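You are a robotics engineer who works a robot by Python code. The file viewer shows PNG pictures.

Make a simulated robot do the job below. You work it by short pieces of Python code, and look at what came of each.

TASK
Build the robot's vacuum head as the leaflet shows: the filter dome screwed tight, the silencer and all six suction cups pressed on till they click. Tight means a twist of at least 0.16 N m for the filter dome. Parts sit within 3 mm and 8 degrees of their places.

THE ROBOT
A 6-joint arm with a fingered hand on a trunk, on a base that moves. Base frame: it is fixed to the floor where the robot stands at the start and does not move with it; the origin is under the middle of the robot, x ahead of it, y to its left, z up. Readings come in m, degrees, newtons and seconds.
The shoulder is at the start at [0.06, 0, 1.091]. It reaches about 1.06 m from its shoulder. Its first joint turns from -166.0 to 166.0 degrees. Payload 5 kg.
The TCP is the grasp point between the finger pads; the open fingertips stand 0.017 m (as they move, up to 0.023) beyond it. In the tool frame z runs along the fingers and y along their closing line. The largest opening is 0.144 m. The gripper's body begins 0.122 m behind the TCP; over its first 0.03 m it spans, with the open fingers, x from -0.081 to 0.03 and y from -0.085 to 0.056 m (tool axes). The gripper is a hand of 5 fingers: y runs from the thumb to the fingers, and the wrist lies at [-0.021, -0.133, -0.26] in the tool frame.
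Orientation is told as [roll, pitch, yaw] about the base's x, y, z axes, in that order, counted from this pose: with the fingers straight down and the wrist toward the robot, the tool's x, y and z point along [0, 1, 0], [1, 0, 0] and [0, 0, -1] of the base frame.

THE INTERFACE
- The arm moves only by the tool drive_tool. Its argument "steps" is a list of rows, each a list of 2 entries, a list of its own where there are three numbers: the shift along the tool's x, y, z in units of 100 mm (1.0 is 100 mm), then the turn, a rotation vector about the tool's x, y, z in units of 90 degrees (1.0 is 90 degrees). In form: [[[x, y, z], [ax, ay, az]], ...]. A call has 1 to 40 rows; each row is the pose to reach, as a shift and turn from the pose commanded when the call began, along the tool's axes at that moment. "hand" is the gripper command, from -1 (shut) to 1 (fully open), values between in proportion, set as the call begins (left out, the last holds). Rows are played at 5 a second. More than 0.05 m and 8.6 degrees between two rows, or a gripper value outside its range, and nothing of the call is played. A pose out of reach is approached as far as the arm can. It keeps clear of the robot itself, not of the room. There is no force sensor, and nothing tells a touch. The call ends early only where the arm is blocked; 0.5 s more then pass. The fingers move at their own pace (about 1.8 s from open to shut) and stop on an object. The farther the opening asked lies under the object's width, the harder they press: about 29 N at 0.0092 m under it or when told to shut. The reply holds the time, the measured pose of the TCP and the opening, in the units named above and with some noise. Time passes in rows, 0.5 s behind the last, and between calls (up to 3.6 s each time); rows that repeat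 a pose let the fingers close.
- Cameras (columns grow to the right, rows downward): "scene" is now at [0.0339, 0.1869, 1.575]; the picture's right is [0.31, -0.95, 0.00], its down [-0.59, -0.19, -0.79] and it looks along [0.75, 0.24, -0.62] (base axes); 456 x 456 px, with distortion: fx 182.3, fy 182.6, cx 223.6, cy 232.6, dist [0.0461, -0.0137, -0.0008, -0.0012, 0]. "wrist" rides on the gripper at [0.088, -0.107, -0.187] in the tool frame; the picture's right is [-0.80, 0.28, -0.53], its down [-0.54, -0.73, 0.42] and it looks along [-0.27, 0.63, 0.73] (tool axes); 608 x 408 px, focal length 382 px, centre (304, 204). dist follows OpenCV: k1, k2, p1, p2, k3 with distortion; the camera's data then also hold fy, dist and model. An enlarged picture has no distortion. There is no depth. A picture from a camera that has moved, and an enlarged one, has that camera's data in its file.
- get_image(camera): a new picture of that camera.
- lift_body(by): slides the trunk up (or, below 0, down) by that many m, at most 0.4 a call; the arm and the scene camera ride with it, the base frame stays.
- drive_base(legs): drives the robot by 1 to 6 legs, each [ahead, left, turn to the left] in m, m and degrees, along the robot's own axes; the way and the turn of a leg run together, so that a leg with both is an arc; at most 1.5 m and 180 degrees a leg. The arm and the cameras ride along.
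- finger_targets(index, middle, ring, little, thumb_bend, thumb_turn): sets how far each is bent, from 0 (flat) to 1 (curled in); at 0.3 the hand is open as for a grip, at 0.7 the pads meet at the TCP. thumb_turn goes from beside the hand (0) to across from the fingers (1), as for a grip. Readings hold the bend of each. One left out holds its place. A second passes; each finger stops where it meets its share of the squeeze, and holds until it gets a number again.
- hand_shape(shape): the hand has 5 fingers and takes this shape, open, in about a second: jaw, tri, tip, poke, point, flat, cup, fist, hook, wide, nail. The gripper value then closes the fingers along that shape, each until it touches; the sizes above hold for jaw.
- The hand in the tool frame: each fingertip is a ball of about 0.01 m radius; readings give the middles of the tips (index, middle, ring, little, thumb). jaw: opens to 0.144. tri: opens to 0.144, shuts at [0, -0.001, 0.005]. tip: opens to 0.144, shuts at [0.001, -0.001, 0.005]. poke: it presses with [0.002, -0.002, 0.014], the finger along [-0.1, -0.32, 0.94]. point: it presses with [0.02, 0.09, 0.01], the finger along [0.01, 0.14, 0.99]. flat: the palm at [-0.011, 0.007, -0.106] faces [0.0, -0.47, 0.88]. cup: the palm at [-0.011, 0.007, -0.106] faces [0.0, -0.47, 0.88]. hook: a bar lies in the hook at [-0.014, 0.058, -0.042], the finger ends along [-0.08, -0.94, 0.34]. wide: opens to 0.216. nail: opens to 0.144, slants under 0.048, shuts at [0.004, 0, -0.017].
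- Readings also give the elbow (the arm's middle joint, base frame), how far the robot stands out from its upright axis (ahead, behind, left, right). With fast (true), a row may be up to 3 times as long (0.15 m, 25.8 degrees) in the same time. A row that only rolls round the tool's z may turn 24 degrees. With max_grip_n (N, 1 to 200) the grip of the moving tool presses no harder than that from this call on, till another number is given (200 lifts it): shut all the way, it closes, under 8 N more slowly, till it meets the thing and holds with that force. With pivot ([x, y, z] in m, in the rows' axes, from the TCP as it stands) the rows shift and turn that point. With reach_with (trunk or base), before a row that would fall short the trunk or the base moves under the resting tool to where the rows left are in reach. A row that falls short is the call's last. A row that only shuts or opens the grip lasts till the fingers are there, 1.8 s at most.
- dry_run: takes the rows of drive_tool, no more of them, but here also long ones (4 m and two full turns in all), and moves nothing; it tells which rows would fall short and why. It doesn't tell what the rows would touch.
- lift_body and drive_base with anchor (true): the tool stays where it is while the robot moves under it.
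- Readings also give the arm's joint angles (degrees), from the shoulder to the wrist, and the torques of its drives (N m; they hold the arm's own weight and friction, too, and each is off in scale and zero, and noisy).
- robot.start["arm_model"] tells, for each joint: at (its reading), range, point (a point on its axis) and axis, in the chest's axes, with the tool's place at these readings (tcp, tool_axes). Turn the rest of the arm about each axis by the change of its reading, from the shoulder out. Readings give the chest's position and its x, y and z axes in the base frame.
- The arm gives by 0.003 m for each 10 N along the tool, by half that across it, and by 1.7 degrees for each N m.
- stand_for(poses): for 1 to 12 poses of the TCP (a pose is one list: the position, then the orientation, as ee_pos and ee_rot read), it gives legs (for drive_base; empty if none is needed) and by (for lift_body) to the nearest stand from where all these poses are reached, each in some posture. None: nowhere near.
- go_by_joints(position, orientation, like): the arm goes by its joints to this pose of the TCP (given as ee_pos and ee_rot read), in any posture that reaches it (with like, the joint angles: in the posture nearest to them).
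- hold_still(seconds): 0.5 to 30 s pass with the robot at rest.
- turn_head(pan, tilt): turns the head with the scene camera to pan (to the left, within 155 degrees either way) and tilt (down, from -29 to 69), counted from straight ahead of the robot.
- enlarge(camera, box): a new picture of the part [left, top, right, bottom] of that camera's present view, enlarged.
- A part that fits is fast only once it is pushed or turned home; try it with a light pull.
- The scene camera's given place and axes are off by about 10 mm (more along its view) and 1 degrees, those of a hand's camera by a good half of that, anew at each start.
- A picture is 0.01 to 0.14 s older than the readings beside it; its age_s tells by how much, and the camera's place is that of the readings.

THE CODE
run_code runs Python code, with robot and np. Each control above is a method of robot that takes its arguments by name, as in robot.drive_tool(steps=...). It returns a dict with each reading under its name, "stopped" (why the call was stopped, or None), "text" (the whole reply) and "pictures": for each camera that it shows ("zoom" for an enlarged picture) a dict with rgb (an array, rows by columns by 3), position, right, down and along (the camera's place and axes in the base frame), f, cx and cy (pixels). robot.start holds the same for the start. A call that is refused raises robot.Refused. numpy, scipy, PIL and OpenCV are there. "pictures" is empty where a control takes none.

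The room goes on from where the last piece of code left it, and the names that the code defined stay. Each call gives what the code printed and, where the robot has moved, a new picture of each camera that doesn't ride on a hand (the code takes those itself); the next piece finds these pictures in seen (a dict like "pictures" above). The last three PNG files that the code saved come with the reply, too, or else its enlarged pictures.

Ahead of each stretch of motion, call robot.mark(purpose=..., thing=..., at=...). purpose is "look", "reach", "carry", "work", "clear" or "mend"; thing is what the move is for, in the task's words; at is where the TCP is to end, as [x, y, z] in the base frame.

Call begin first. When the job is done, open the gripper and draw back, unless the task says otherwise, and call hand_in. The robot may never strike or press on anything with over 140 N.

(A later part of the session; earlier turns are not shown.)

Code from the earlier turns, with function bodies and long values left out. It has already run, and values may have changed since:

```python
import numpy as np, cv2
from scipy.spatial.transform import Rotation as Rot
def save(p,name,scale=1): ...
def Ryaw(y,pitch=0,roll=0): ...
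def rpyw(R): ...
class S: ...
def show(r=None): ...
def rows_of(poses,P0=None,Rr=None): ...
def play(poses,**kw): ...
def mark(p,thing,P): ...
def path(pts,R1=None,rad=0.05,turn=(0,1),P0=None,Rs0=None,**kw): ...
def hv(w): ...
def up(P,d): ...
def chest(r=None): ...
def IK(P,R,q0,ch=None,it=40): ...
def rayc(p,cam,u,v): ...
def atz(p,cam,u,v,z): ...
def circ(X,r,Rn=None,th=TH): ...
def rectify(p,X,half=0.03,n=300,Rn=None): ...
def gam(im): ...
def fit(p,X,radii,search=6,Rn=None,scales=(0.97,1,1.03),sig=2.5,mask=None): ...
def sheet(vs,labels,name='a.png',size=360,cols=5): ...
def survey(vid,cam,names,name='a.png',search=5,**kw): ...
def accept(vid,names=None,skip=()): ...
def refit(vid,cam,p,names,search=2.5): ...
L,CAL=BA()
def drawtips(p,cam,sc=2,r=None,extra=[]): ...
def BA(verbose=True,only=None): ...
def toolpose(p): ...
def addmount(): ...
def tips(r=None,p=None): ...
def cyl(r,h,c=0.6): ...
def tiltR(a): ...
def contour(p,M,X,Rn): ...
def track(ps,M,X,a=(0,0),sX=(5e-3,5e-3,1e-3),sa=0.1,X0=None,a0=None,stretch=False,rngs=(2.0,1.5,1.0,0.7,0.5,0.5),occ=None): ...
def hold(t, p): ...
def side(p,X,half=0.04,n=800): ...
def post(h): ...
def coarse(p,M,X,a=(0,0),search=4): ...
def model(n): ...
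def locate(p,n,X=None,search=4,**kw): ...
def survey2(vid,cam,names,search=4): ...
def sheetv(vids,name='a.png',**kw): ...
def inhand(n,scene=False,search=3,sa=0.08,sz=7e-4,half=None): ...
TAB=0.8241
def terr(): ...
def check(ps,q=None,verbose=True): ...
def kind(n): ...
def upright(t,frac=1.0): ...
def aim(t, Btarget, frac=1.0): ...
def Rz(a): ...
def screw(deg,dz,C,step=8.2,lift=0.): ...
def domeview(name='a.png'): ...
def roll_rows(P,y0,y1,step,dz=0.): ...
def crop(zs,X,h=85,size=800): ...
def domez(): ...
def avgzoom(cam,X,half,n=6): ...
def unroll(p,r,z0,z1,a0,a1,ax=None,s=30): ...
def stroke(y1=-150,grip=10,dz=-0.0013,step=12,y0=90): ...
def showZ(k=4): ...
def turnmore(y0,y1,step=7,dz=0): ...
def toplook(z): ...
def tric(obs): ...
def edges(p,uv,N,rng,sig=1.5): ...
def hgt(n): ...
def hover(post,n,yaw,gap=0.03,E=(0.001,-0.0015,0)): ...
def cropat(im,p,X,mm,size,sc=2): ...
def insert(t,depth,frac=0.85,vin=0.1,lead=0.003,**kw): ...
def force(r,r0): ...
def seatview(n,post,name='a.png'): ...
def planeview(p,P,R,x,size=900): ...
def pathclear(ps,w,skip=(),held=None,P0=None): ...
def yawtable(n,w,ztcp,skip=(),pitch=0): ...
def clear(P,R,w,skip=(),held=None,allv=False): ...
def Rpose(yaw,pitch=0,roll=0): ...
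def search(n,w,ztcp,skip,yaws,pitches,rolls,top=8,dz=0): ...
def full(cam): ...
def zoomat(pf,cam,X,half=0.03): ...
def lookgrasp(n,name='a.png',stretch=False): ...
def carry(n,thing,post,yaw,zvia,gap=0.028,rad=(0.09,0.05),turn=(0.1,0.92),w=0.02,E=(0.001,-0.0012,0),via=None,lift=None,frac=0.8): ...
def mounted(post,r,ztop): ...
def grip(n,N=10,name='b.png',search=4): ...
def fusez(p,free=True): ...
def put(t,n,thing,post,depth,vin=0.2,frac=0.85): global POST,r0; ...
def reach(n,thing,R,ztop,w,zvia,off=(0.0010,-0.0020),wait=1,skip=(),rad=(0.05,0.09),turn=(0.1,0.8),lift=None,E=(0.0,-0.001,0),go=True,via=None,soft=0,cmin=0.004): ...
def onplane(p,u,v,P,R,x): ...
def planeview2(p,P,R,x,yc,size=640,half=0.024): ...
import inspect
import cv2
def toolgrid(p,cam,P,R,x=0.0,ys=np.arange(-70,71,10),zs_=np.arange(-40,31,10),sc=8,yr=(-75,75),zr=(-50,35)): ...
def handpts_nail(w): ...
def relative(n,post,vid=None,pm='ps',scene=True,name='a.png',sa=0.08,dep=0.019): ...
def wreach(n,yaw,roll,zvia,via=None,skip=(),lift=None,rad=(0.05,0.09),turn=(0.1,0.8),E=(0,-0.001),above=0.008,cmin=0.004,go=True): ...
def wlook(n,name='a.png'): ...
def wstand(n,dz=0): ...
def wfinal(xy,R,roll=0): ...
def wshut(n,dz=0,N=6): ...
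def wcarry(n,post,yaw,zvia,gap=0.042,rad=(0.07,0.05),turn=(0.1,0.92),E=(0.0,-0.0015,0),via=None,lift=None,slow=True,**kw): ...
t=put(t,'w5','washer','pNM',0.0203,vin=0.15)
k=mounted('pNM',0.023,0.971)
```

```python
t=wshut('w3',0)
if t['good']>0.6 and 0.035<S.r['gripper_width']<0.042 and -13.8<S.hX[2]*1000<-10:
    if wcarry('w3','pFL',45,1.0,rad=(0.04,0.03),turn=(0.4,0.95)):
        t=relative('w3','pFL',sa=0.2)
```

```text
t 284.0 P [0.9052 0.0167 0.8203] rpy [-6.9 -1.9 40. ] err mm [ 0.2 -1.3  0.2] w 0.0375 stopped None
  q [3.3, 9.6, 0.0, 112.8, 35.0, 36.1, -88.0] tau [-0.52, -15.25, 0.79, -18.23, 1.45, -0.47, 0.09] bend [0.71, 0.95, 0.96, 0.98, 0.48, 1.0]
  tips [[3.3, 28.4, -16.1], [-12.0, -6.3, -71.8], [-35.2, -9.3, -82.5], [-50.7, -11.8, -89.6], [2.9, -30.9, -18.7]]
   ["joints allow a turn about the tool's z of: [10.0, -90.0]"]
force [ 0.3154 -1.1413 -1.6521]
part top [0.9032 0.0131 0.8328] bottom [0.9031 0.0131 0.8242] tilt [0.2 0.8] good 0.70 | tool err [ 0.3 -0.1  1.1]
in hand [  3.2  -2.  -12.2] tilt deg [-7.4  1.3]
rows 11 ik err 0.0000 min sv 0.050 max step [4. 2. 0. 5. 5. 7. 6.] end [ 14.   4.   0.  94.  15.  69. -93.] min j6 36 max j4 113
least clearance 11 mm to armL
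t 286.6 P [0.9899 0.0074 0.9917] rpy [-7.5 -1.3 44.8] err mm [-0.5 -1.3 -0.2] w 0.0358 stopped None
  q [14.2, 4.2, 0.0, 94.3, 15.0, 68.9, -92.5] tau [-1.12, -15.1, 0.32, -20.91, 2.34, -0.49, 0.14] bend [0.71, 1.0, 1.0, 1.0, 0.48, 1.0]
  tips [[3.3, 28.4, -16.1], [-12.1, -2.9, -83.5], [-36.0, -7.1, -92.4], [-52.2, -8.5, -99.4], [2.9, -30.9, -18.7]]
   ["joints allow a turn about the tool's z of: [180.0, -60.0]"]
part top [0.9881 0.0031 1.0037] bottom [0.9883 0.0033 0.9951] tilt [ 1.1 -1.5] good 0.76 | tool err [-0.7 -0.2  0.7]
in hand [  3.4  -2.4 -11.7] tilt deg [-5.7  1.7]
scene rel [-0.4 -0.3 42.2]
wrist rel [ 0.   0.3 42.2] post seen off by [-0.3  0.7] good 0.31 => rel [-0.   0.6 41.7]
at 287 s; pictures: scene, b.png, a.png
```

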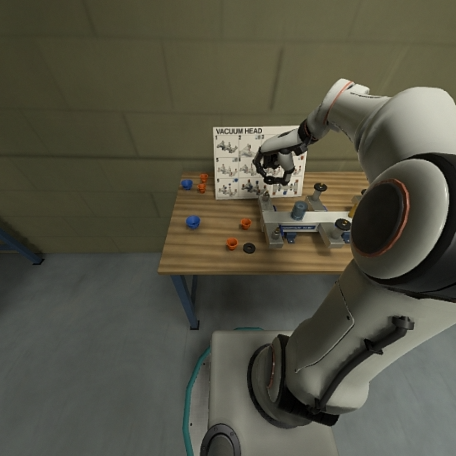

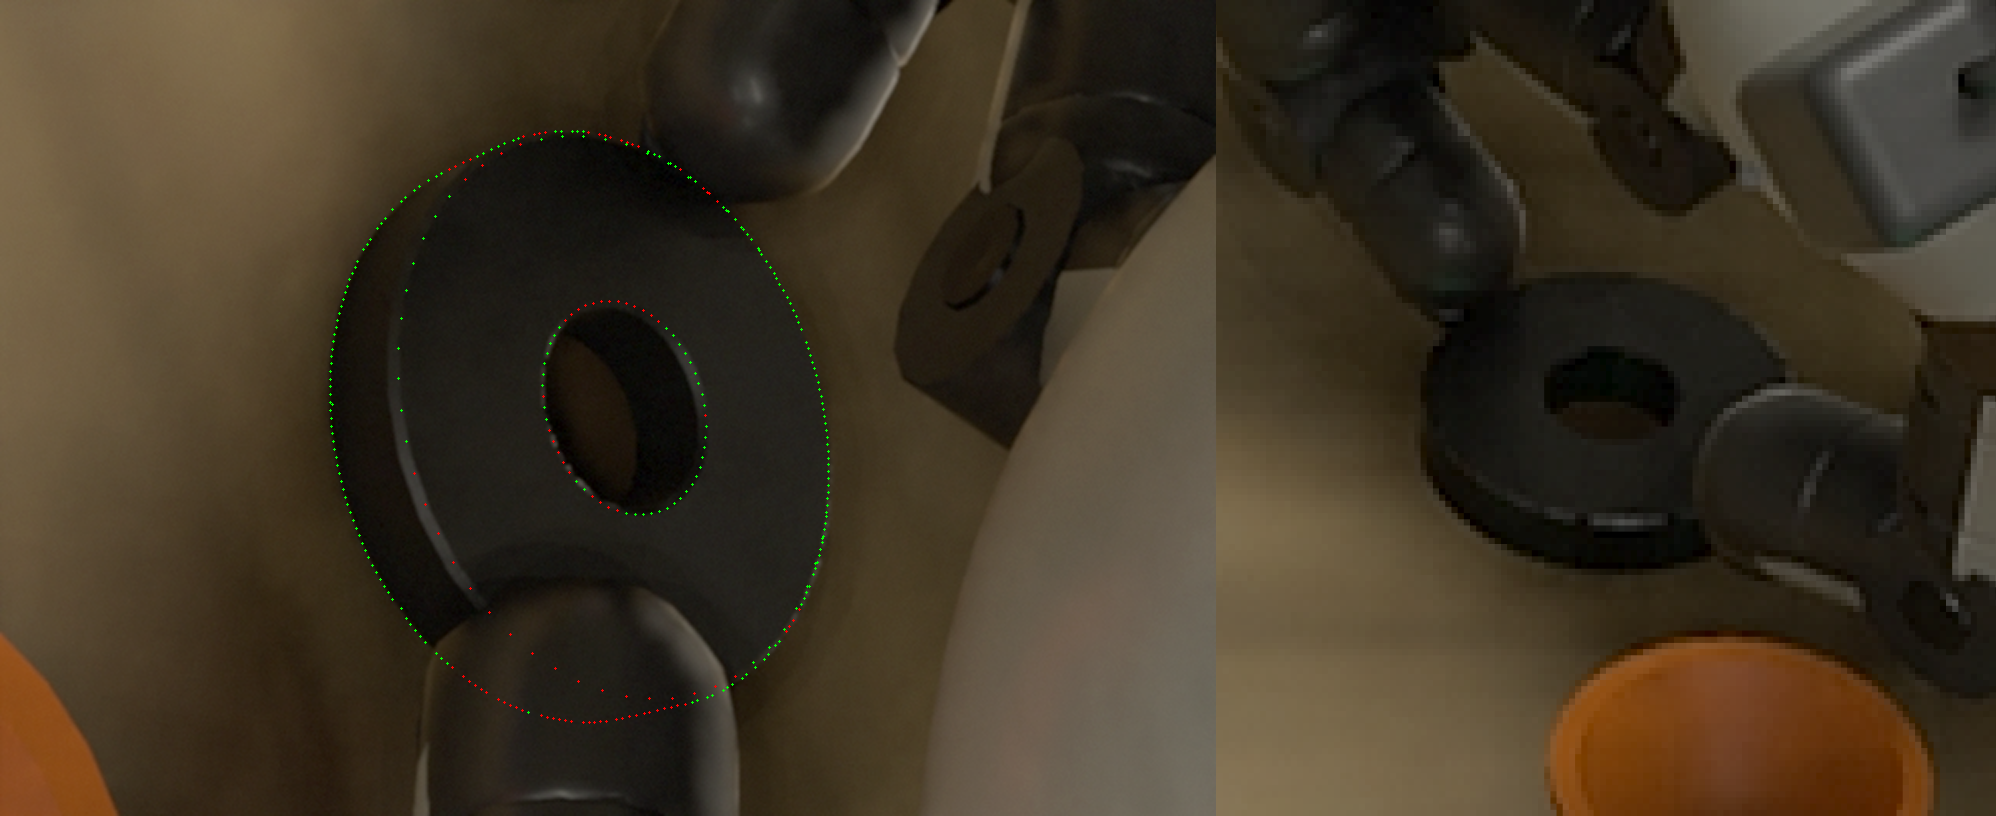

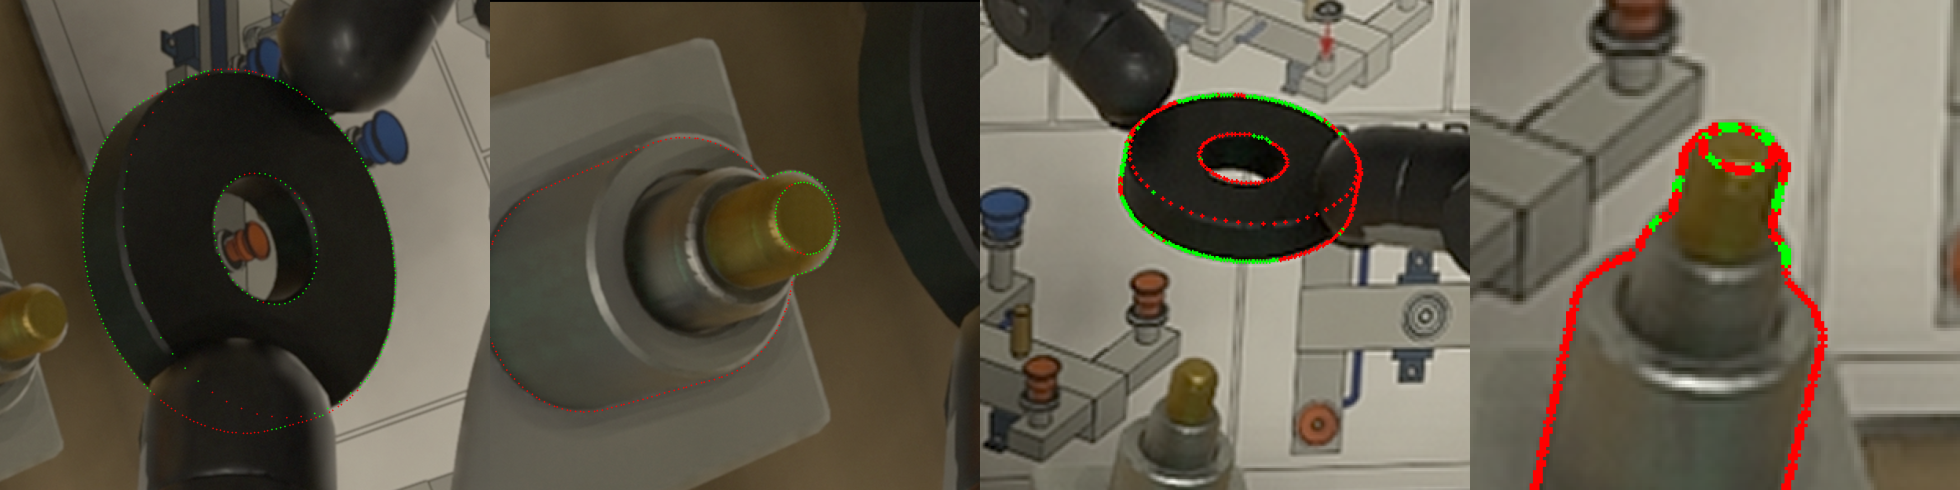

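```python
t=put(t,'w3','washer','pFL',0.0203,vin=0.15)
k=mounted('pFL',0.023,0.941)
for ya,ro in ((38,8),(37,9),(36,10),(39,10)):
    R=Rpose(ya,2,ro);G=wfinal(L['w6'][:2]+[0,0.001],R);print(ya,ro,[clear(up(G,h),R,0.05,('w6',),allv=True) for h in (0,0.03,0.06)],np.round(IK(G,R,np.array([0,-10,0,140,45,40,-100.]),it=80)[0]))
```

```text
t 288.5 P [0.9911 0.0071 0.9306] rpy [-6.1 -1.5 44.7] err mm [ 0.7 -0.8  0.9] w 0.0361 stopped None
  q [14.8, 6.1, 0.0, 100.6, 21.1, 62.5, -96.2] tau [-0.33, -14.96, 0.54, -18.56, 1.95, -0.53, 0.06] bend [0.71, 1.0, 1.0, 1.0, 0.48, 1.0]
  tips [[3.3, 28.4, -16.1], [-12.1, -2.9, -83.5], [-36.0, -7.1, -92.4], [-52.2, -8.5, -99.4], [2.9, -30.9, -18.7]]
   ["joints allow a turn about the tool's z of: [40.0, -70.0]"]
force [ 1.1001 -1.4031 -1.6381]
part top [0.9889 0.002  0.9428] bottom [0.9888 0.002  0.9342] tilt [-0.2  0.5] good 0.71 | tool err [ 0.2 -0.7  2. ]
in hand [  3.6  -2.3 -11.5] tilt deg [-6.5  1.3]
bottom rel. to post top [  0.5  -0.7 -19.2]
38 8 [{'armL': 4, 'pNL': 8, 'o3': 12, 'beam': 16}, {'armL': 5, 'o3': 18, 'beam': 19, 'pNL_932': 25}, {'armL': 5, 'pNL_932': 29, 'pNL': 33, 'o3': 35}] [  6. -24.   0. 146.  35.  36. -90.]
37 9 [{'armL': 5, 'pNL': 10, 'o3': 13, 'beam': 17}, {'armL': 6, 'o3': 19, 'beam': 20, 'pNL_932': 25}, {'armL': 6, 'pNL_932': 30, 'pNL': 33, 'o3': 35}] [  5. -25.   0. 147.  34.  34. -87.]
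36 10 [{'armL': 6, 'pNL': 11, 'o3': 13, 'beam': 17}, {'armL': 8, 'o3': 19, 'beam': 21, 'pNL_932': 25}, {'armL': 8, 'pNL_932': 31, 'pNL': 34, 'o3': 36}] [  4. -25.   0. 147.  32.  32. -83.]
39 10 [{'armL': 7, 'o3': 10, 'pNL': 11, 'beam': 18}, {'armL': 4, 'o3': 17, 'beam': 23, 'pNL_932': 27}, {'armL': 4, 'pNL_932': 28, 'pNL': 33, 'o3': 35}] [  5. -25.   0. 147.  35.  35. -90.]
at 288 s; pictures: scene, a.png
```

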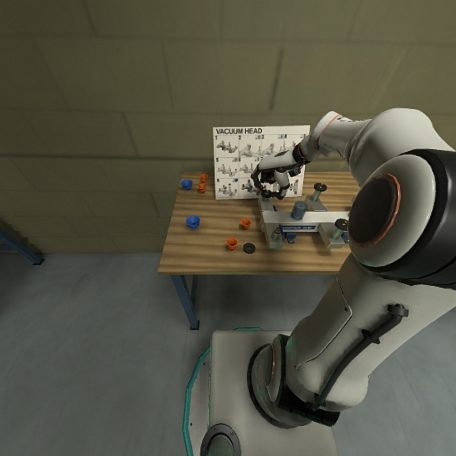

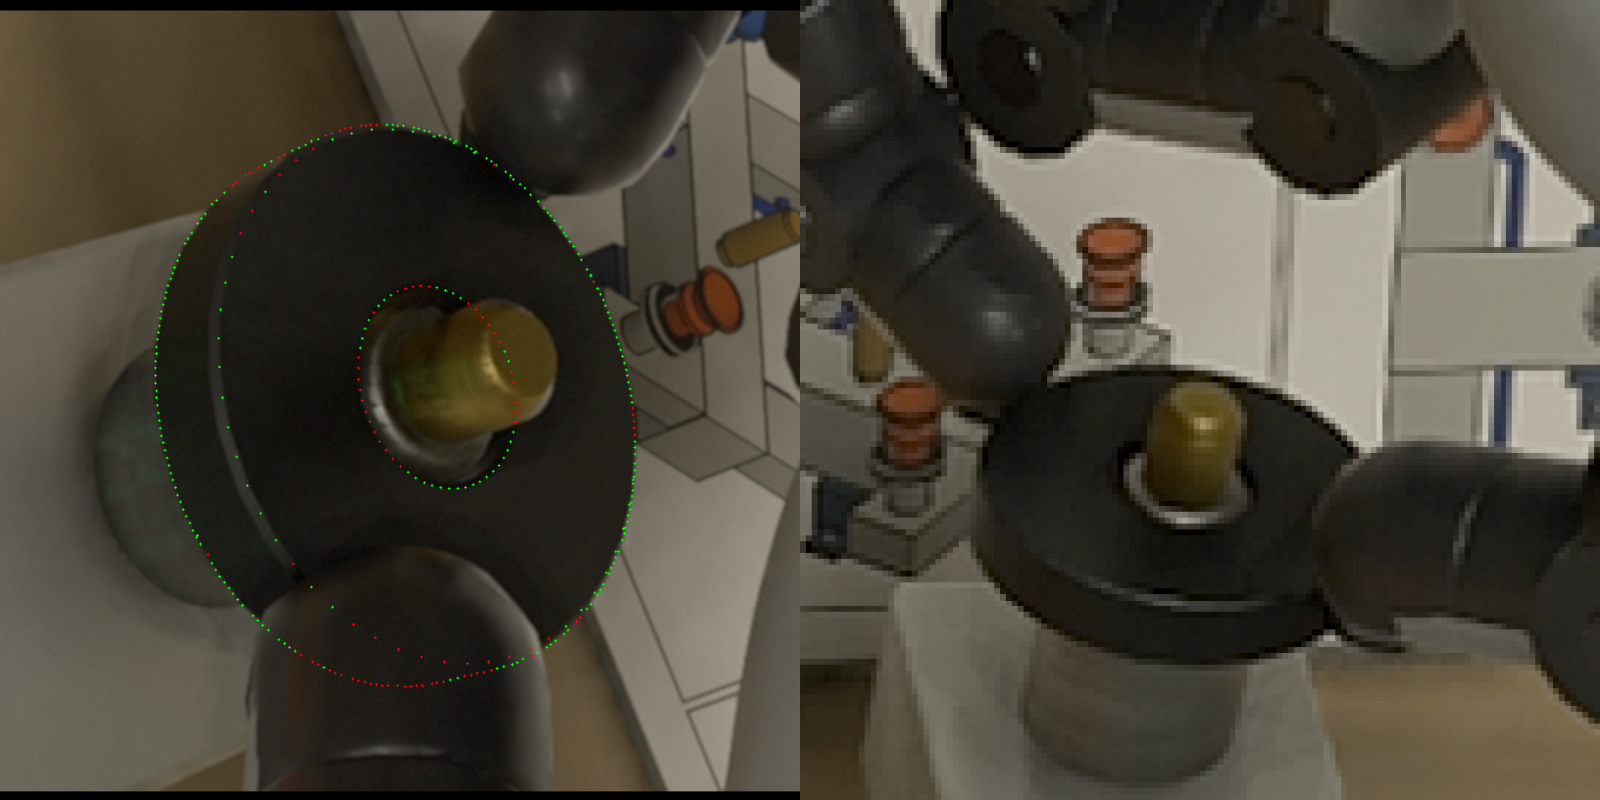

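```python
print(S.r['text'][-700:])
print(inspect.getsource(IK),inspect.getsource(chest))
q0=np.array([0,-10,0,140,45,40,-100.])
for ya,pi,ro in ((36,2,10),(37,1,9),(36,0,10),(38,2,9)):
    R=Rpose(ya,pi,ro);G=wfinal(L['w6'][:2]+[0,0.001],R)
    print(ya,pi,ro,[min(clear(up(G,h),R,0.05,('w6',))[0] for h in np.arange(0,0.12,0.01))],[np.round(IK(up(G,h),R,q0,it=80)[0][3],1) for h in (0,0.05,0.1,0.17)])
    print(robot.dry_run(steps=rows_of([(up(S.P,0.06),S.R),(up(G,0.17),R),(up(G,0.08),R),(G,R)]))['text'][:400])
```

```text
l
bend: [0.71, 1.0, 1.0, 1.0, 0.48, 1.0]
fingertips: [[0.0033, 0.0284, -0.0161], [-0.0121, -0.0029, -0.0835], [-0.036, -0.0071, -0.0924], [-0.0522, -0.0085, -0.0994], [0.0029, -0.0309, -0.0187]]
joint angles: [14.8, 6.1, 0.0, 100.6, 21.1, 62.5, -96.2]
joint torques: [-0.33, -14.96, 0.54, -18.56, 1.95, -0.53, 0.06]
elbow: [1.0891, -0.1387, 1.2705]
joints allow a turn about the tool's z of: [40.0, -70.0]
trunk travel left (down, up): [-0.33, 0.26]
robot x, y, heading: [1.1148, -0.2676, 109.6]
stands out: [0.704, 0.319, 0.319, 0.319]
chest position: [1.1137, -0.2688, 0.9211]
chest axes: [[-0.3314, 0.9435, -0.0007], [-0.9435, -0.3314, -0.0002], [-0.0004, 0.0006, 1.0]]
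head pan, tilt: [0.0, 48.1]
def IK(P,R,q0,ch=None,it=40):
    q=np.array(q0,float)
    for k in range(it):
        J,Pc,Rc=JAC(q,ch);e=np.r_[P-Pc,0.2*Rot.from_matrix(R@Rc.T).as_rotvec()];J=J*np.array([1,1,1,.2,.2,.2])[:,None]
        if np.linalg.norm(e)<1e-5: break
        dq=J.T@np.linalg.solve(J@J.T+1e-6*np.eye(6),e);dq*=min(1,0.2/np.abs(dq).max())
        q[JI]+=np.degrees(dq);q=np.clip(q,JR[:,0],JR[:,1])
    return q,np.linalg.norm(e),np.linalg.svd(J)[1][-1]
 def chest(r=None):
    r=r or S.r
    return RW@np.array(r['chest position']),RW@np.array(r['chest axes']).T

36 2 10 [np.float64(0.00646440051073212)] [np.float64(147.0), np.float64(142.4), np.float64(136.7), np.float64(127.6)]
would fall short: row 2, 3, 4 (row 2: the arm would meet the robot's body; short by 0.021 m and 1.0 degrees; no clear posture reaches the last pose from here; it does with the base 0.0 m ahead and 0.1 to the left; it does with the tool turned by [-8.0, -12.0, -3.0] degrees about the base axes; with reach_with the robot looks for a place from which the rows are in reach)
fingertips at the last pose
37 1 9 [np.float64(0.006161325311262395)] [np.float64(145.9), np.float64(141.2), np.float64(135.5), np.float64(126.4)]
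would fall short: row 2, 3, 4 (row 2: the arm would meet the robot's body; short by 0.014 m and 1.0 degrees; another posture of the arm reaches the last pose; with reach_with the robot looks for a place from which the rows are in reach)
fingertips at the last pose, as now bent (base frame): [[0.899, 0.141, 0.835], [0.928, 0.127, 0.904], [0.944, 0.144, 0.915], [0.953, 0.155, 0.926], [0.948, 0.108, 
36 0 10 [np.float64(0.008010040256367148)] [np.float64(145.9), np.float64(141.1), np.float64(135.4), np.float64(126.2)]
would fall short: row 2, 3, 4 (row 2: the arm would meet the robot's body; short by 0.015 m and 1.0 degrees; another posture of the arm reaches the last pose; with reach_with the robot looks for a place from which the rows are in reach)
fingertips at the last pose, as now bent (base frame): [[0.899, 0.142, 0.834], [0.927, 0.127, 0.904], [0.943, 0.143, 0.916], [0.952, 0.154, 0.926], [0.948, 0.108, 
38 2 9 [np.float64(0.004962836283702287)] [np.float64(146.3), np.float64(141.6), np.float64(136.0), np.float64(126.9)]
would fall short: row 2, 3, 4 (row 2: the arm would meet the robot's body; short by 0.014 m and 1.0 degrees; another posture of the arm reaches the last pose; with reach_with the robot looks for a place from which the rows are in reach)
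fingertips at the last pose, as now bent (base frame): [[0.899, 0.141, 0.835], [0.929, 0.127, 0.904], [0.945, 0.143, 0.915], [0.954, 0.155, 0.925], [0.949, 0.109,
at 288 s; pictures: scene
```

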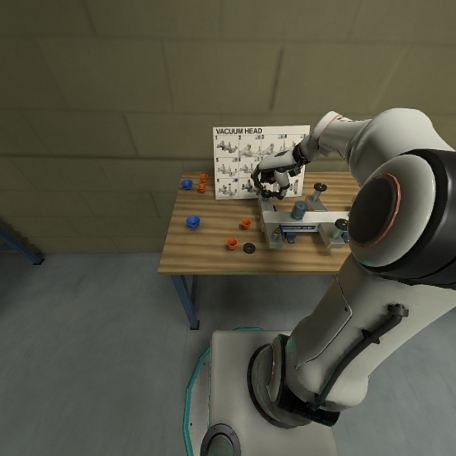

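```python
ch0=chest();print(ch0[0])
def ikq(P,R,sh):
    ch=(ch0[0]+np.r_[sh],ch0[1]);y0=np.degrees(np.arctan2((P[0]-ch[0][0]),P[1]-ch[0][1]-0.06))
    q,e,sv=IK(P,R,np.array([y0,20,0,80,20,60,-90.]),ch,it=120);return q,e
tg={}
R=Rpose(36,2,10);G=wfinal(L['w6'][:2],R);tg['w6']=(G,R);tg['w6up']=(up(G,0.17),R)
tg['pNLw']=(up(L['pNL'],0.04),Rpose(45,2,8))
tg['o1']=(np.r_[L['o1'][:2],0.853],Rpose(15,5,18));tg['o1b']=(np.r_[L['o1'][:2],0.853],Rpose(20,0,10));tg['o2']=(np.r_[L['o2'][:2],0.853],Rpose(8,8,15));tg['b1']=(np.r_[L['b1'][:2],0.853],Rpose(20))
tg['o3up']=(np.r_[L['o3'][:2],1.0],Rpose(50))
tg['pFR']=(up(L['pFR'],0.08),Rpose(5));tg['pFR-10']=(up(L['pFR'],0.08),Rpose(-15));tg['pNR']=(up(L['pNR'],0.08),Rpose(15));tg['pNL']=(up(L['pNL'],0.08),Rpose(55))
for sh in ([0,0,0],[-0.05,0,0],[-0.08,0,0],[-0.1,0,0],[-0.06,-0.02,0],[-0.08,-0.02,0],[0,-0.04,0],[-0.04,-0.03,0]):
    s=''
    for n,(P,R) in tg.items():
        q,e=ikq(P,R,sh);s+=' %s %s%d/%d'%(n,'' if e<1e-4 else 'X',q[1],q[3])
    print(sh,s)
print('min j2 so far',sorted([(r_['joint angles'][1],r_['joint angles'][0],r_['joint angles'][3],r_['t']) for _,_,r_ in S.log])[:5])
```

```text
[ 0.9623 -0.6218  0.9211]
[0, 0, 0]  w6 X-25/147 w6up -33/127 pNLw -28/124 o1 48/50 o1b 53/39 o2 31/79 b1 45/54 o3up -22/118 pFR 34/46 pFR-10 26/59 pNR 14/74 pNL -17/110
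[-0.05, 0, 0]  w6 -23/146 w6up -31/126 pNLw -24/121 o1 44/57 o1b 49/47 o2 28/84 b1 41/60 o3up -22/118 pFR 49/21 pFR-10 34/46 pNR 23/63 pNL -14/106
[-0.08, 0, 0]  w6 -22/144 w6up -29/125 pNLw -21/118 o1 43/60 o1b 47/50 o2 27/86 b1 39/63 o3up -21/117 pFR X55/11 pFR-10 41/34 pNR 29/54 pNL -11/104
[-0.1, 0, 0]  w6 -20/143 w6up -28/124 pNLw -18/117 o1 42/62 o1b 46/51 o2 26/88 b1 38/65 o3up -20/116 pFR X56/11 pFR-10 49/20 pNR 34/47 pNL -9/102
[-0.06, -0.02, 0]  w6 -19/142 w6up -27/124 pNLw -20/118 o1 48/50 o1b 54/37 o2 31/80 b1 44/54 o3up -18/115 pFR X55/11 pFR-10 41/35 pNR 27/57 pNL -10/103
[-0.08, -0.02, 0]  w6 -18/142 w6up -26/123 pNLw -18/116 o1 47/53 o1b 53/40 o2 30/82 b1 43/56 o3up -17/114 pFR X56/11 pFR-10 48/23 pNR 31/51 pNL -8/101
[0, -0.04, 0]  w6 -17/141 w6up -26/123 pNLw -21/119 o1 62/27 o1b X67/15 o2 38/68 b1 56/35 o3up -16/113 pFR 44/30 pFR-10 32/48 pNR 18/70 pNL -12/105
[-0.04, -0.03, 0]  w6 -18/142 w6up -26/123 pNLw -20/118 o1 53/43 o1b 61/25 o2 33/76 b1 48/48 o3up -17/114 pFR X55/11 pFR-10 38/39 pNR 24/61 pNL -10/103
min j2 so far [(-24.9, -32.7, 130.2, 31.9), (-22.4, -32.8, 136.5, 34.8), (-22.3, -32.8, 136.5, 33.1), (-16.1, 13.0, 119.4, 92.0), (-16.0, 20.7, 112.3, 25.7)]
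at 288 s; pictures: none, as the robot has not moved
```

```python
for ya,pi,ro in ((37,1,9),(38,0,8),(39,0,9)):
    R=Rpose(ya,pi,ro);G=wfinal(L['w6'][:2]+[0,0.001],R)
    for h in (0,0.04,0.08,0.12):
        q=IK(up(G,h),R,q0,it=80)[0]
        tx=robot.dry_run(steps=rows_of([(up(S.P,0.06),S.R),(up(G,h)+[0,0.1,0.05],R),(up(G,h),R)]))['text'].split('\n')[0]
        print(ya,pi,ro,h,np.round(q),'%.1f'%(1000*clear(up(G,h),R,0.05,('w6',))[0]),tx[:130])
```

```text
37 1 9 0 [  5. -24.   0. 146.  31.  34. -84.] 6.2 every row is in reach
37 1 9 0.04 [  5. -28.   0. 142.  23.  41. -78.] 6.4 every row is in reach
37 1 9 0.08 [  5. -30.   0. 138.  16.  47. -74.] 13.2 would fall short: row 3 (row 3: the arm would meet the robot's body; short by 0.006 m and 0.0 degrees; the last pose is in reach w
37 1 9 0.12 [  5. -31.   0. 133.  12.  54. -72.] 35.7 would fall short: row 3 (row 3: the arm would meet the robot's body; short by 0.014 m and 0.0 degrees; the last pose is in reach w
38 0 8 0 [  5. -23.   0. 145.  30.  36. -84.] 5.9 every row is in reach
38 0 8 0.04 [  5. -26.   0. 141.  22.  43. -79.] 5.0 every row is in reach
38 0 8 0.08 [  5. -29.   0. 137.  16.  50. -75.] 13.2 every row is in reach
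38 0 8 0.12 [  5. -30.   0. 132.  11.  56. -73.] 34.9 would fall short: row 3 (row 3: the arm would meet the robot's body; short by 0.006 m and 0.0 degrees; the last pose is in reach w
39 0 9 0 [  5. -23.   0. 145.  30.  36. -85.] 6.5 every row is in reach
39 0 9 0.04 [  5. -27.   0. 141.  22.  43. -79.] 4.1 every row is in reach
39 0 9 0.08 [  5. -29.   0. 137.  16.  49. -76.] 12.6 every row is in reach
39 0 9 0.12 [  5. -30.   0. 132.  11.  56. -74.] 34.2 would fall short: row 3 (row 3: the arm would meet the robot's body; short by 0.008 m and 0.0 degrees; the last pose is in reach w
at 288 s; pictures: scene
```

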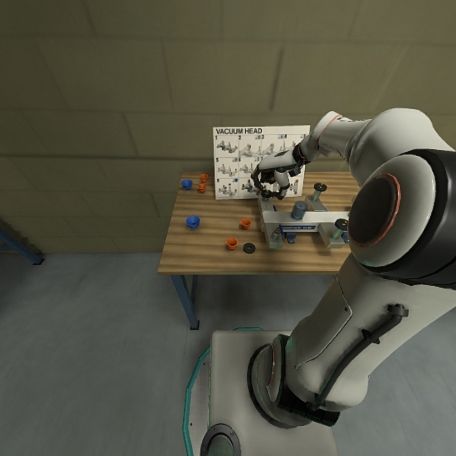

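```python
R=Rpose(36.5,0.5,8.5);G=up(wfinal(L['w6'][:2]+[0,0.001],R),0.0005)+R@[0.0007,0,0];S.roll=8.5
pts=[np.r_[S.P[:2],0.985],G+[0.0,0.05,0.15],G+[-0.005,0.008,0.08],G+[-0.004,0.001,0.025],G]
ps=[(S.P,S.R)]+path(pts,R,rad=[0.035,0.05,0.03,0.015],turn=(0.1,0.5),v1=0.06,acc=0.2);check(ps)
q=np.array(S.r['joint angles'])
for P_,R_ in ps:
    q=IK(P_,R_,q)[0];print(np.round(P_,3),np.round(q[[1,3]],1),clear(P_,R_,0.05,('w6','pFL','pFL_932',k),allv=True))
print(robot.dry_run(steps=rows_of(ps))['text'].split('\n')[0])
```

```text
rows 13 ik err 0.0000 min sv 0.040 max step [4. 8. 0. 8. 5. 5. 8.] end [  4. -24.   0. 146.  30.  34. -81.] min j6 34 max j4 146
[0.99  0.008 0.93 ] [  6.5 100.3] {'armL': 26, 'dome': 37, 'beam': 40, 'leaflet': 107}
[0.99  0.008 0.939] [ 6.2 99.3] {'armL': 35, 'dome': 37, 'beam': 48, 'leaflet': 111}
[0.99  0.008 0.957] [ 5.7 97.3] {'dome': 40, 'armL': 53, 'beam': 65, 'leaflet': 121}
[ 0.984 -0.005  0.979] [ 2.6 97.8] {'dome': 50, 'armL': 75, 'beam': 81, 'pNL': 134}
[ 0.966 -0.036  0.98 ] [ -3.9 104.7] {'dome': 57, 'armL': 76, 'beam': 76, 'pNL': 100}
[ 0.945 -0.075  0.976] [-11.8 112.9] {'pNL': 63, 'beam': 72, 'armL': 72, 'pNL_932': 75}
[ 0.925 -0.115  0.968] [-19.5 120.6] {'pNL': 38, 'pNL_932': 55, 'armL': 68, 'beam': 70}
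[ 0.913 -0.149  0.941] [-25.  128.6] {'pNL': 24, 'pNL_932': 33, 'armL': 49, 'beam': 68}
[ 0.911 -0.17   0.902] [-27.4 135.7] {'armL': 17, 'pNL_932': 27, 'pNL': 32, 'o3': 55}
[ 0.911 -0.178  0.869] [-27.2 140.4] {'armL': 9, 'o3': 26, 'pNL_932': 33, 'beam': 34}
[ 0.912 -0.181  0.844] [-26.  143.3] {'armL': 10, 'o3': 15, 'beam': 20, 'pNL_932': 28}
[ 0.914 -0.181  0.827] [-24.7 144.9] {'armL': 10, 'o3': 14, 'beam': 18, 'pNL': 18}
[ 0.915 -0.182  0.82 ] [-24.1 145.5] {'armL': 6, 'pNL': 12, 'o3': 13, 'beam': 17}
every row is in reach
at 288 s; pictures: scene
```

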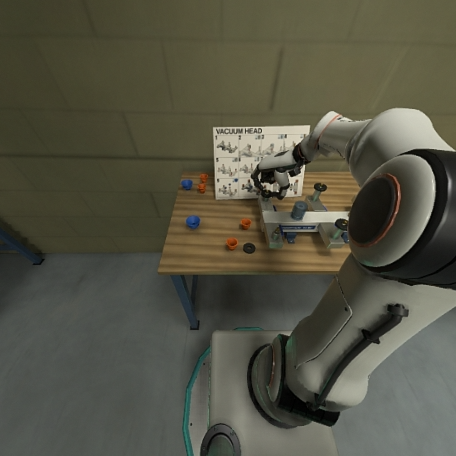

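```python
mark('reach','washer',G);play(ps,hand=hv(0.05),max_grip_n=200);show()
f=wlook('w6')
X=np.r_[L['w6'][:2],TAB+0.04];zs=avgzoom('scene',X,0.1,3);save(cv2.resize(gam(zs['rgb']),(900,900)),'b.png')
```

```text
t 292.4 P [ 0.915  -0.1836  0.82  ] rpy [-8.6 -0.4 36.5] err mm [-0.1 -1.9 -0.1] w 0.0498 stopped None
  q [4.3, -24.1, 0.0, 145.5, 29.3, 34.5, -81.2] tau [-1.12, -6.34, 0.6, -19.78, 1.28, -0.86, 0.12] bend [0.65, 0.93, 0.95, 0.96, 0.47, 1.0]
  tips [[2.4, 34.8, -14.5], [-12.0, -5.1, -67.3], [-34.8, -10.8, -79.0], [-51.0, -11.9, -88.5], [1.8, -36.6, -15.6]]
   ["joints allow a turn about the tool's z of: [0.0, -100.0]"]
w6 seen off by [-0.1 -0.5] good 0.82 in tool [  2.   -0.6 -11.8] by size [  2.1  -0.7 -12. ] tool err [ 0.2 -1.3  1.3] corr [ 0.2  0.2 -0.4]
at 292 s; pictures: scene, a.png, b.png
```

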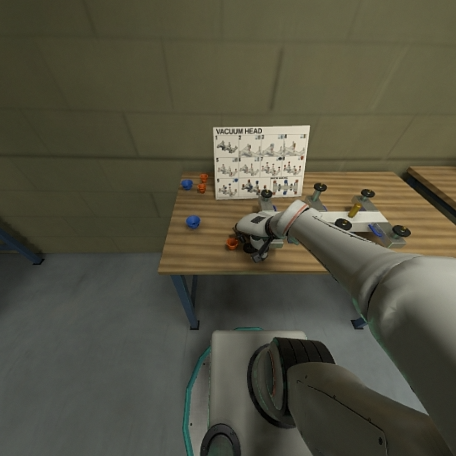

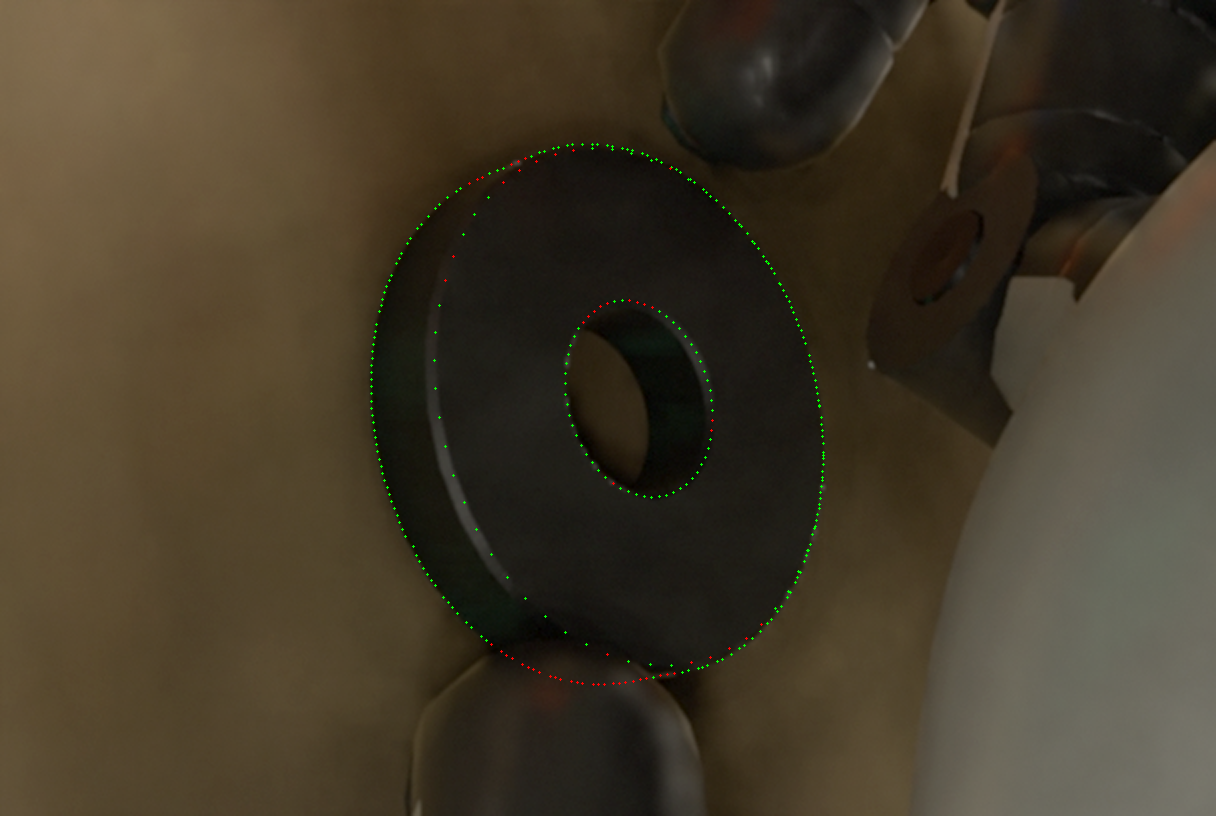

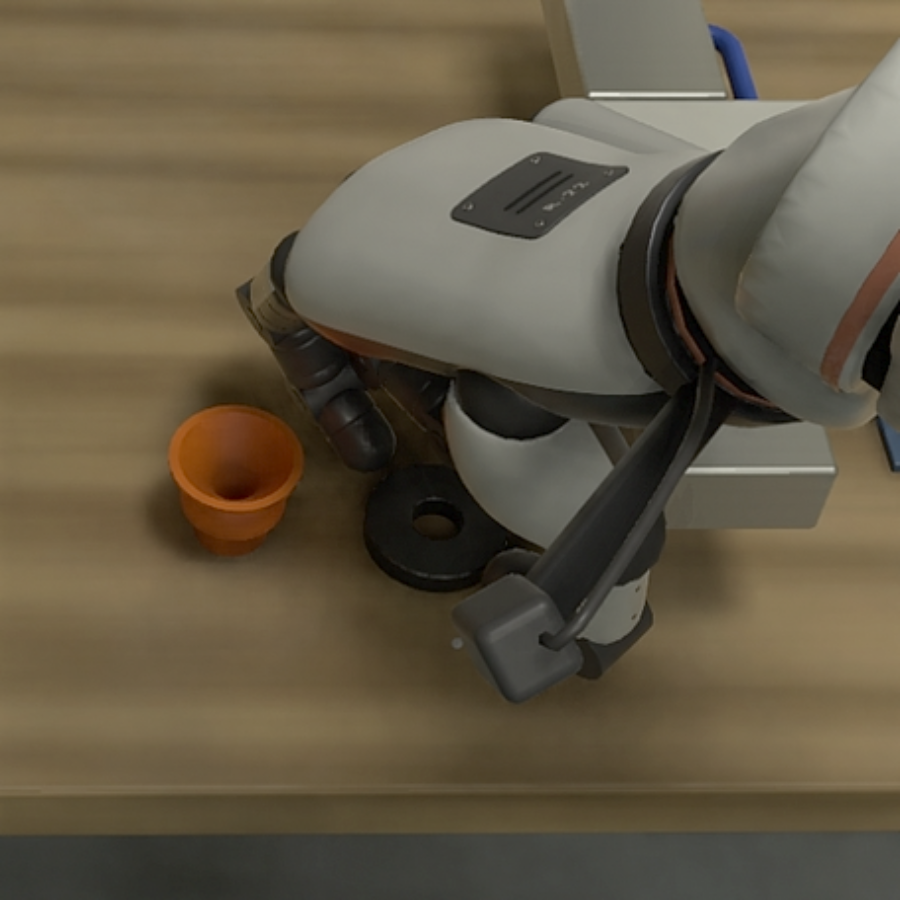

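```python
t=wshut('w6',0)
R=Ryaw(58);R=Rot.align_vectors([[0,0,1.]],[R@S.hA])[0].as_matrix()@R
H=L['pNL']+[0,0,0.042]-R@(S.hX-S.hA*0.0086)-np.array([0,-0.001,0]);G=S.P.copy();P1=G+[-0.001,0.0003,0.007]
ps=[(P1,S.R)]+path([G+[-0.004,0.002,0.025],G+[-0.005,0.008,0.08],G+[0.0,0.014,0.17],up(H,0.008),H],R,rad=[0.015,0.03,0.045,0.015],turn=(0.33,0.9),P0=P1,v0=0.1,acc=0.2);check(ps)
q=np.array(S.r['joint angles'])
for P_,R_ in ps:
    q=IK(P_,R_,q)[0];print(np.round(P_,3),np.round(q[[0,1,3]],1),clear(P_,R_,0.041,('w6',),held=(0.023,0.0086),allv=True))
print(robot.dry_run(steps=rows_of(ps))['text'].split('\n')[0])
```

```text
t 293.7 P [ 0.9146 -0.1835  0.8204] rpy [-8.6 -0.4 36.6] err mm [-0.4 -1.8  0.3] w 0.0372 stopped None
  q [4.2, -24.1, 0.0, 145.5, 29.2, 34.5, -81.0] tau [-0.48, -5.76, 0.55, -18.0, 1.15, -0.89, 0.14] bend [0.71, 0.96, 0.98, 0.99, 0.48, 1.0]
  tips [[2.5, 28.3, -16.0], [-12.4, -5.0, -74.2], [-34.1, -10.6, -84.2], [-50.1, -9.4, -92.5], [1.4, -31.1, -17.4]]
   ["joints allow a turn about the tool's z of: [0.0, -100.0]"]
force [ 0.8614 -0.242  -2.4091]
part top [ 0.9131 -0.1868  0.8332] bottom [ 0.9131 -0.1868  0.8246] tilt [-0.3  0.3] good 0.76 | tool err [-0.2 -1.3  1.7]
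in hand [  1.9  -1.9 -11.9] tilt deg [-8.8  0.4]
rows 11 ik err 0.0000 min sv 0.041 max step [ 6.  1.  0.  6.  4. 11. 13.] end [  25.  -22.    0.  119.   13.   87. -119.] min j6 34 max j4 146
[ 0.914 -0.181  0.827] [  4.  -24.2 144.5] {'armL': 10, 'o3': 12, 'beam': 17, 'pNL': 18}
[ 0.913 -0.181  0.835] [  3.7 -24.8 143.7] {'armL': 11, 'o3': 14, 'beam': 18, 'pNL': 24}
[ 0.911 -0.179  0.851] [  3.3 -25.8 142. ] {'armL': 11, 'o3': 17, 'beam': 23, 'pNL_932': 31}
[ 0.911 -0.177  0.875] [  3.2 -26.9 139.3] {'armL': 11, 'o3': 23, 'pNL_932': 32, 'pNL': 37}
[ 0.911 -0.174  0.906] [  3.3 -27.8 135.4] {'armL': 21, 'pNL_932': 29, 'pNL': 34, 'o3': 49}
[ 0.913 -0.171  0.945] [  6.1 -26.8 129.2] {'pNL': 29, 'pNL_932': 38, 'armL': 52, 'beam': 66}
[ 0.925 -0.172  0.981] [ 10.4 -25.3 123.1] {'pNL': 44, 'pNL_932': 61, 'armL': 80, 'beam': 89}
[ 0.95  -0.179  0.995] [ 16.7 -24.  120.3] {'pNL': 46, 'pNL_932': 66, 'armL': 88, 'beam': 99}
[ 0.972 -0.187  0.998] [ 21.5 -22.6 118.8] {'pNL': 46, 'pNL_932': 67, 'armL': 89, 'beam': 103}
[ 0.986 -0.191  0.998] [ 24.2 -22.4 118.7] {'pNL': 46, 'pNL_932': 66, 'armL': 89, 'dome': 105}
[ 0.99  -0.193  0.992] [ 24.9 -22.3 119.4] {'pNL': 41, 'pNL_932': 60, 'armL': 83, 'beam': 100}
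every row is in reach
at 294 s; pictures: scene, b.png
```

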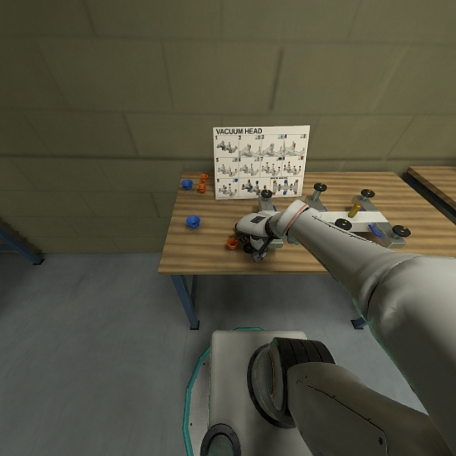

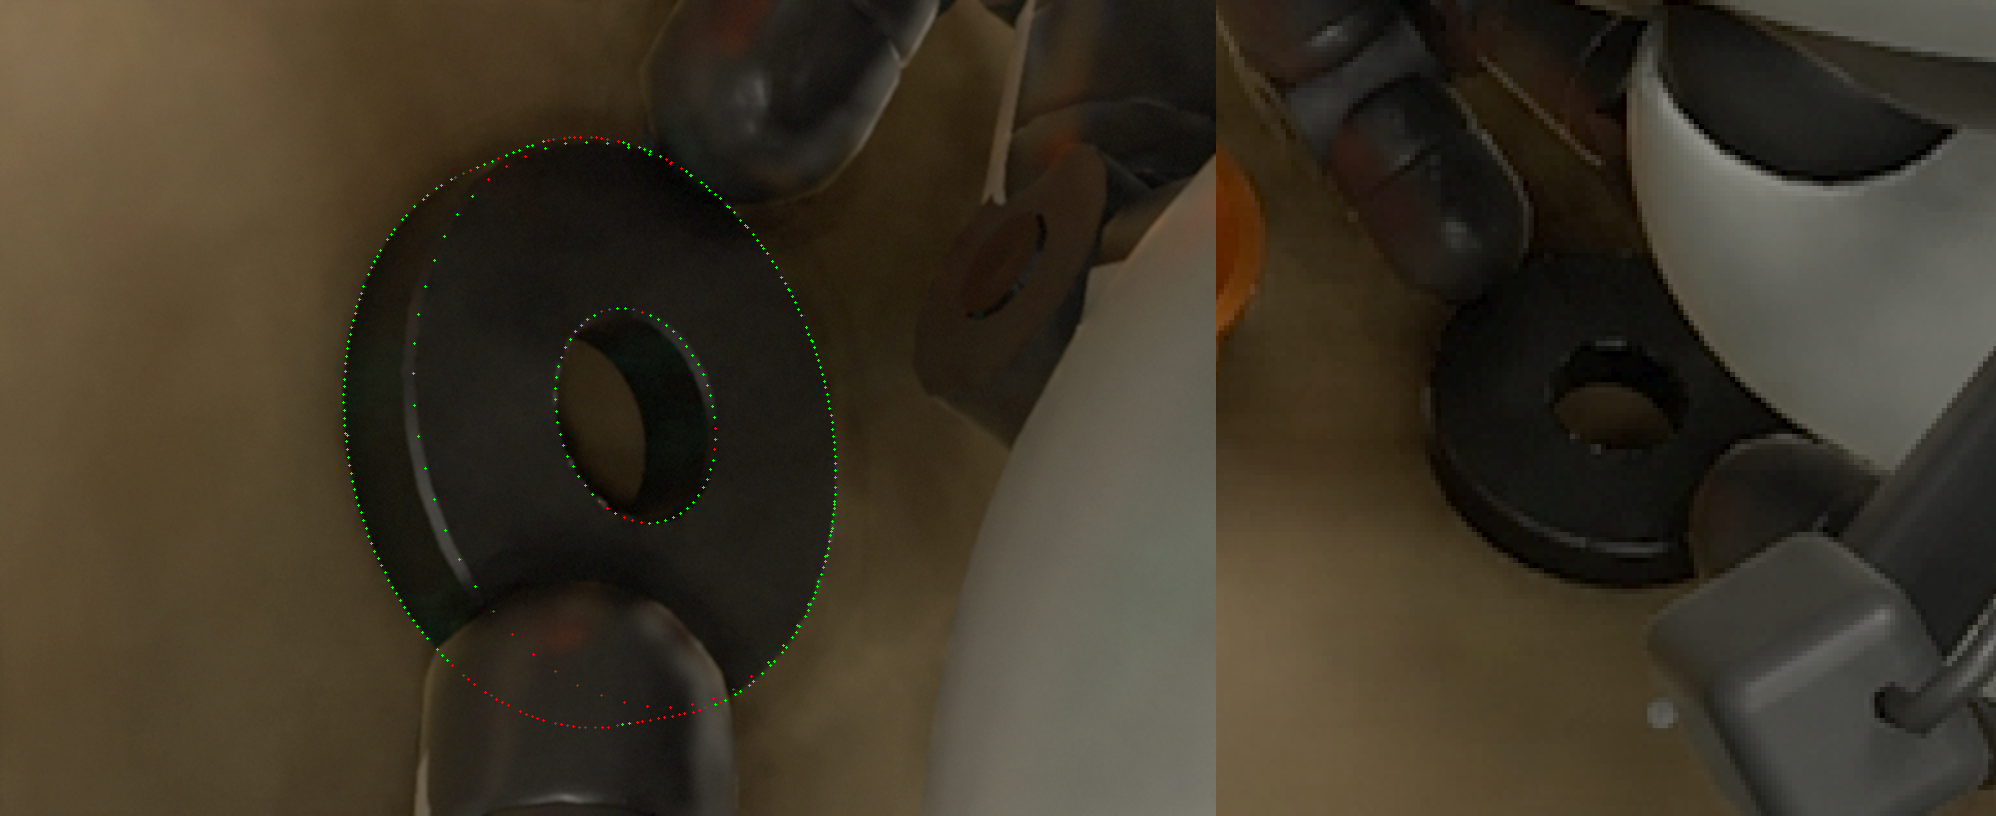

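```python
mark('carry','washer',H);play(ps);show()
t=relative('w6','pNL',sa=0.2,scene=False)
zs=avgzoom('scene',L['pNL'],0.06,2);save(cv2.resize(gam(zs['rgb']),(700,700)),'b.png')
```

```text
t 297.0 P [ 0.9919 -0.1945  0.991 ] rpy [-8.9 -0.1 58. ] err mm [ 2.1 -1.9 -1.1] w 0.037 stopped None
  q [25.1, -22.7, 0.0, 119.6, 12.3, 87.0, -119.5] tau [-0.62, -6.08, 1.05, -20.46, 2.89, 0.29, 0.08] bend [0.71, 0.98, 0.99, 1.0, 0.48, 1.0]
  tips [[2.5, 28.3, -16.0], [-12.0, -5.1, -76.9], [-34.1, -7.9, -87.3], [-52.4, -9.6, -94.6], [1.4, -31.1, -17.4]]
   ["joints allow a turn about the tool's z of: [10.0, -50.0]"]
part top [ 0.9902 -0.1977  1.0038] bottom [ 0.9903 -0.1975  0.9952] tilt [ 1.7 -1. ] good 0.80 | tool err [ 0.4 -1.1  0.7]
in hand [  1.8  -2.  -11.4] tilt deg [-6.9  0.2]
wrist rel [ 0.9  1.1 42.2] post seen off by [-0.2 -0.8] good 0.26 => rel [ 0.9  1.1 42.2]
at 297 s; pictures: scene, a.png, b.png
```

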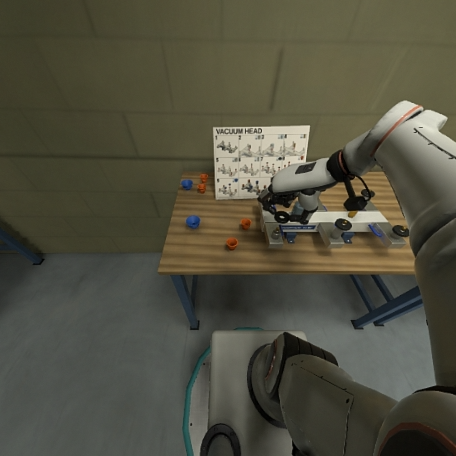

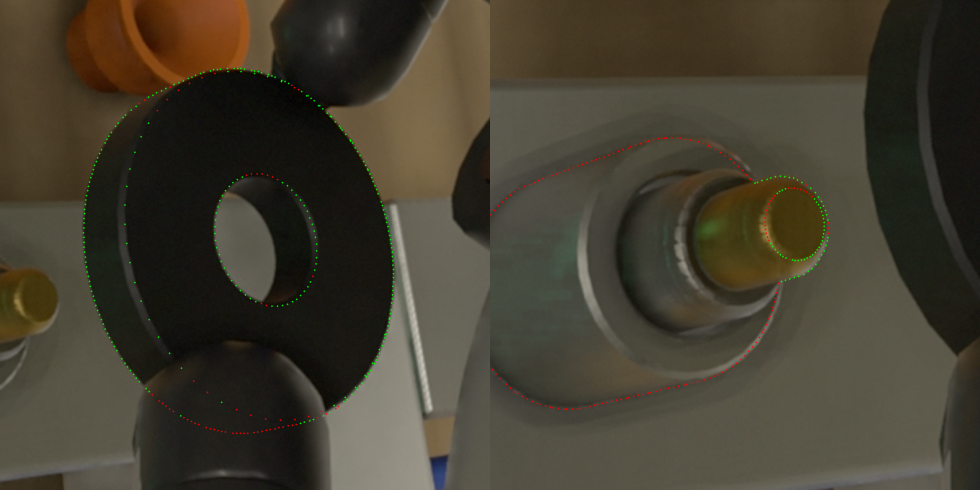

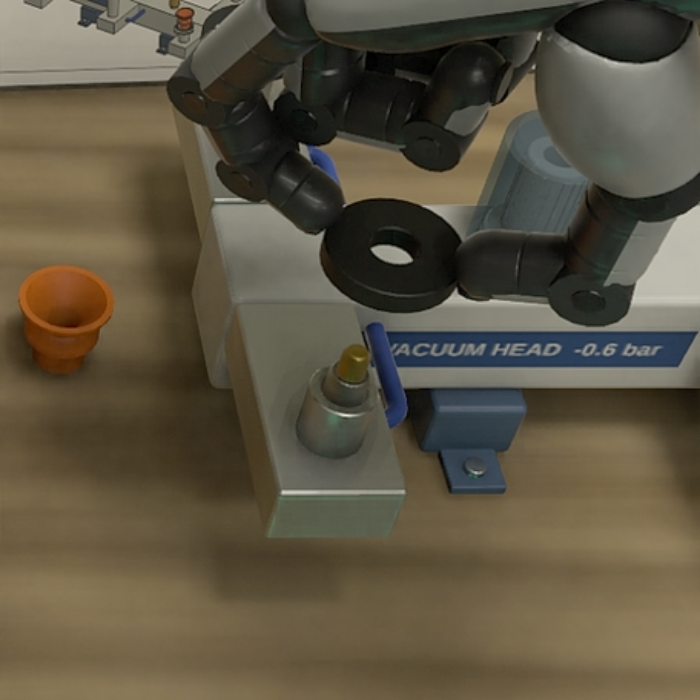

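```python
t=put(t,'w6','washer','pNL',0.0203,vin=0.15)
k=mounted('pNL',0.023,0.941)
```

```text
t 298.9 P [ 0.9894 -0.1943  0.9296] rpy [-6.9 -0.3 58. ] err mm [ 0.6 -0.6  0.1] w 0.0374 stopped None
  q [25.2, -20.5, 0.0, 126.5, 16.8, 79.9, -121.7] tau [-0.37, -6.62, 0.69, -17.77, 2.5, 0.3, 0.07] bend [0.71, 0.97, 0.99, 1.0, 0.48, 1.0]
  tips [[2.5, 28.3, -16.0], [-11.7, -4.9, -74.8], [-34.1, -7.9, -87.3], [-52.4, -9.6, -94.6], [1.4, -31.1, -17.4]]
   ["joints allow a turn about the tool's z of: [20.0, -50.0]"]
force [ 0.0699 -1.4058 -2.3676]
part top [ 0.9898 -0.1973  0.9417] bottom [ 0.9898 -0.1972  0.9331] tilt [0.2 0.2] good 0.73 | tool err [ 0.9 -0.1  1.2]
in hand [  1.5  -1.8 -11.3] tilt deg [-7. -0.]
bottom rel. to post top [  0.4   1.4 -19.9]
at 299 s; pictures: scene, a.png
```

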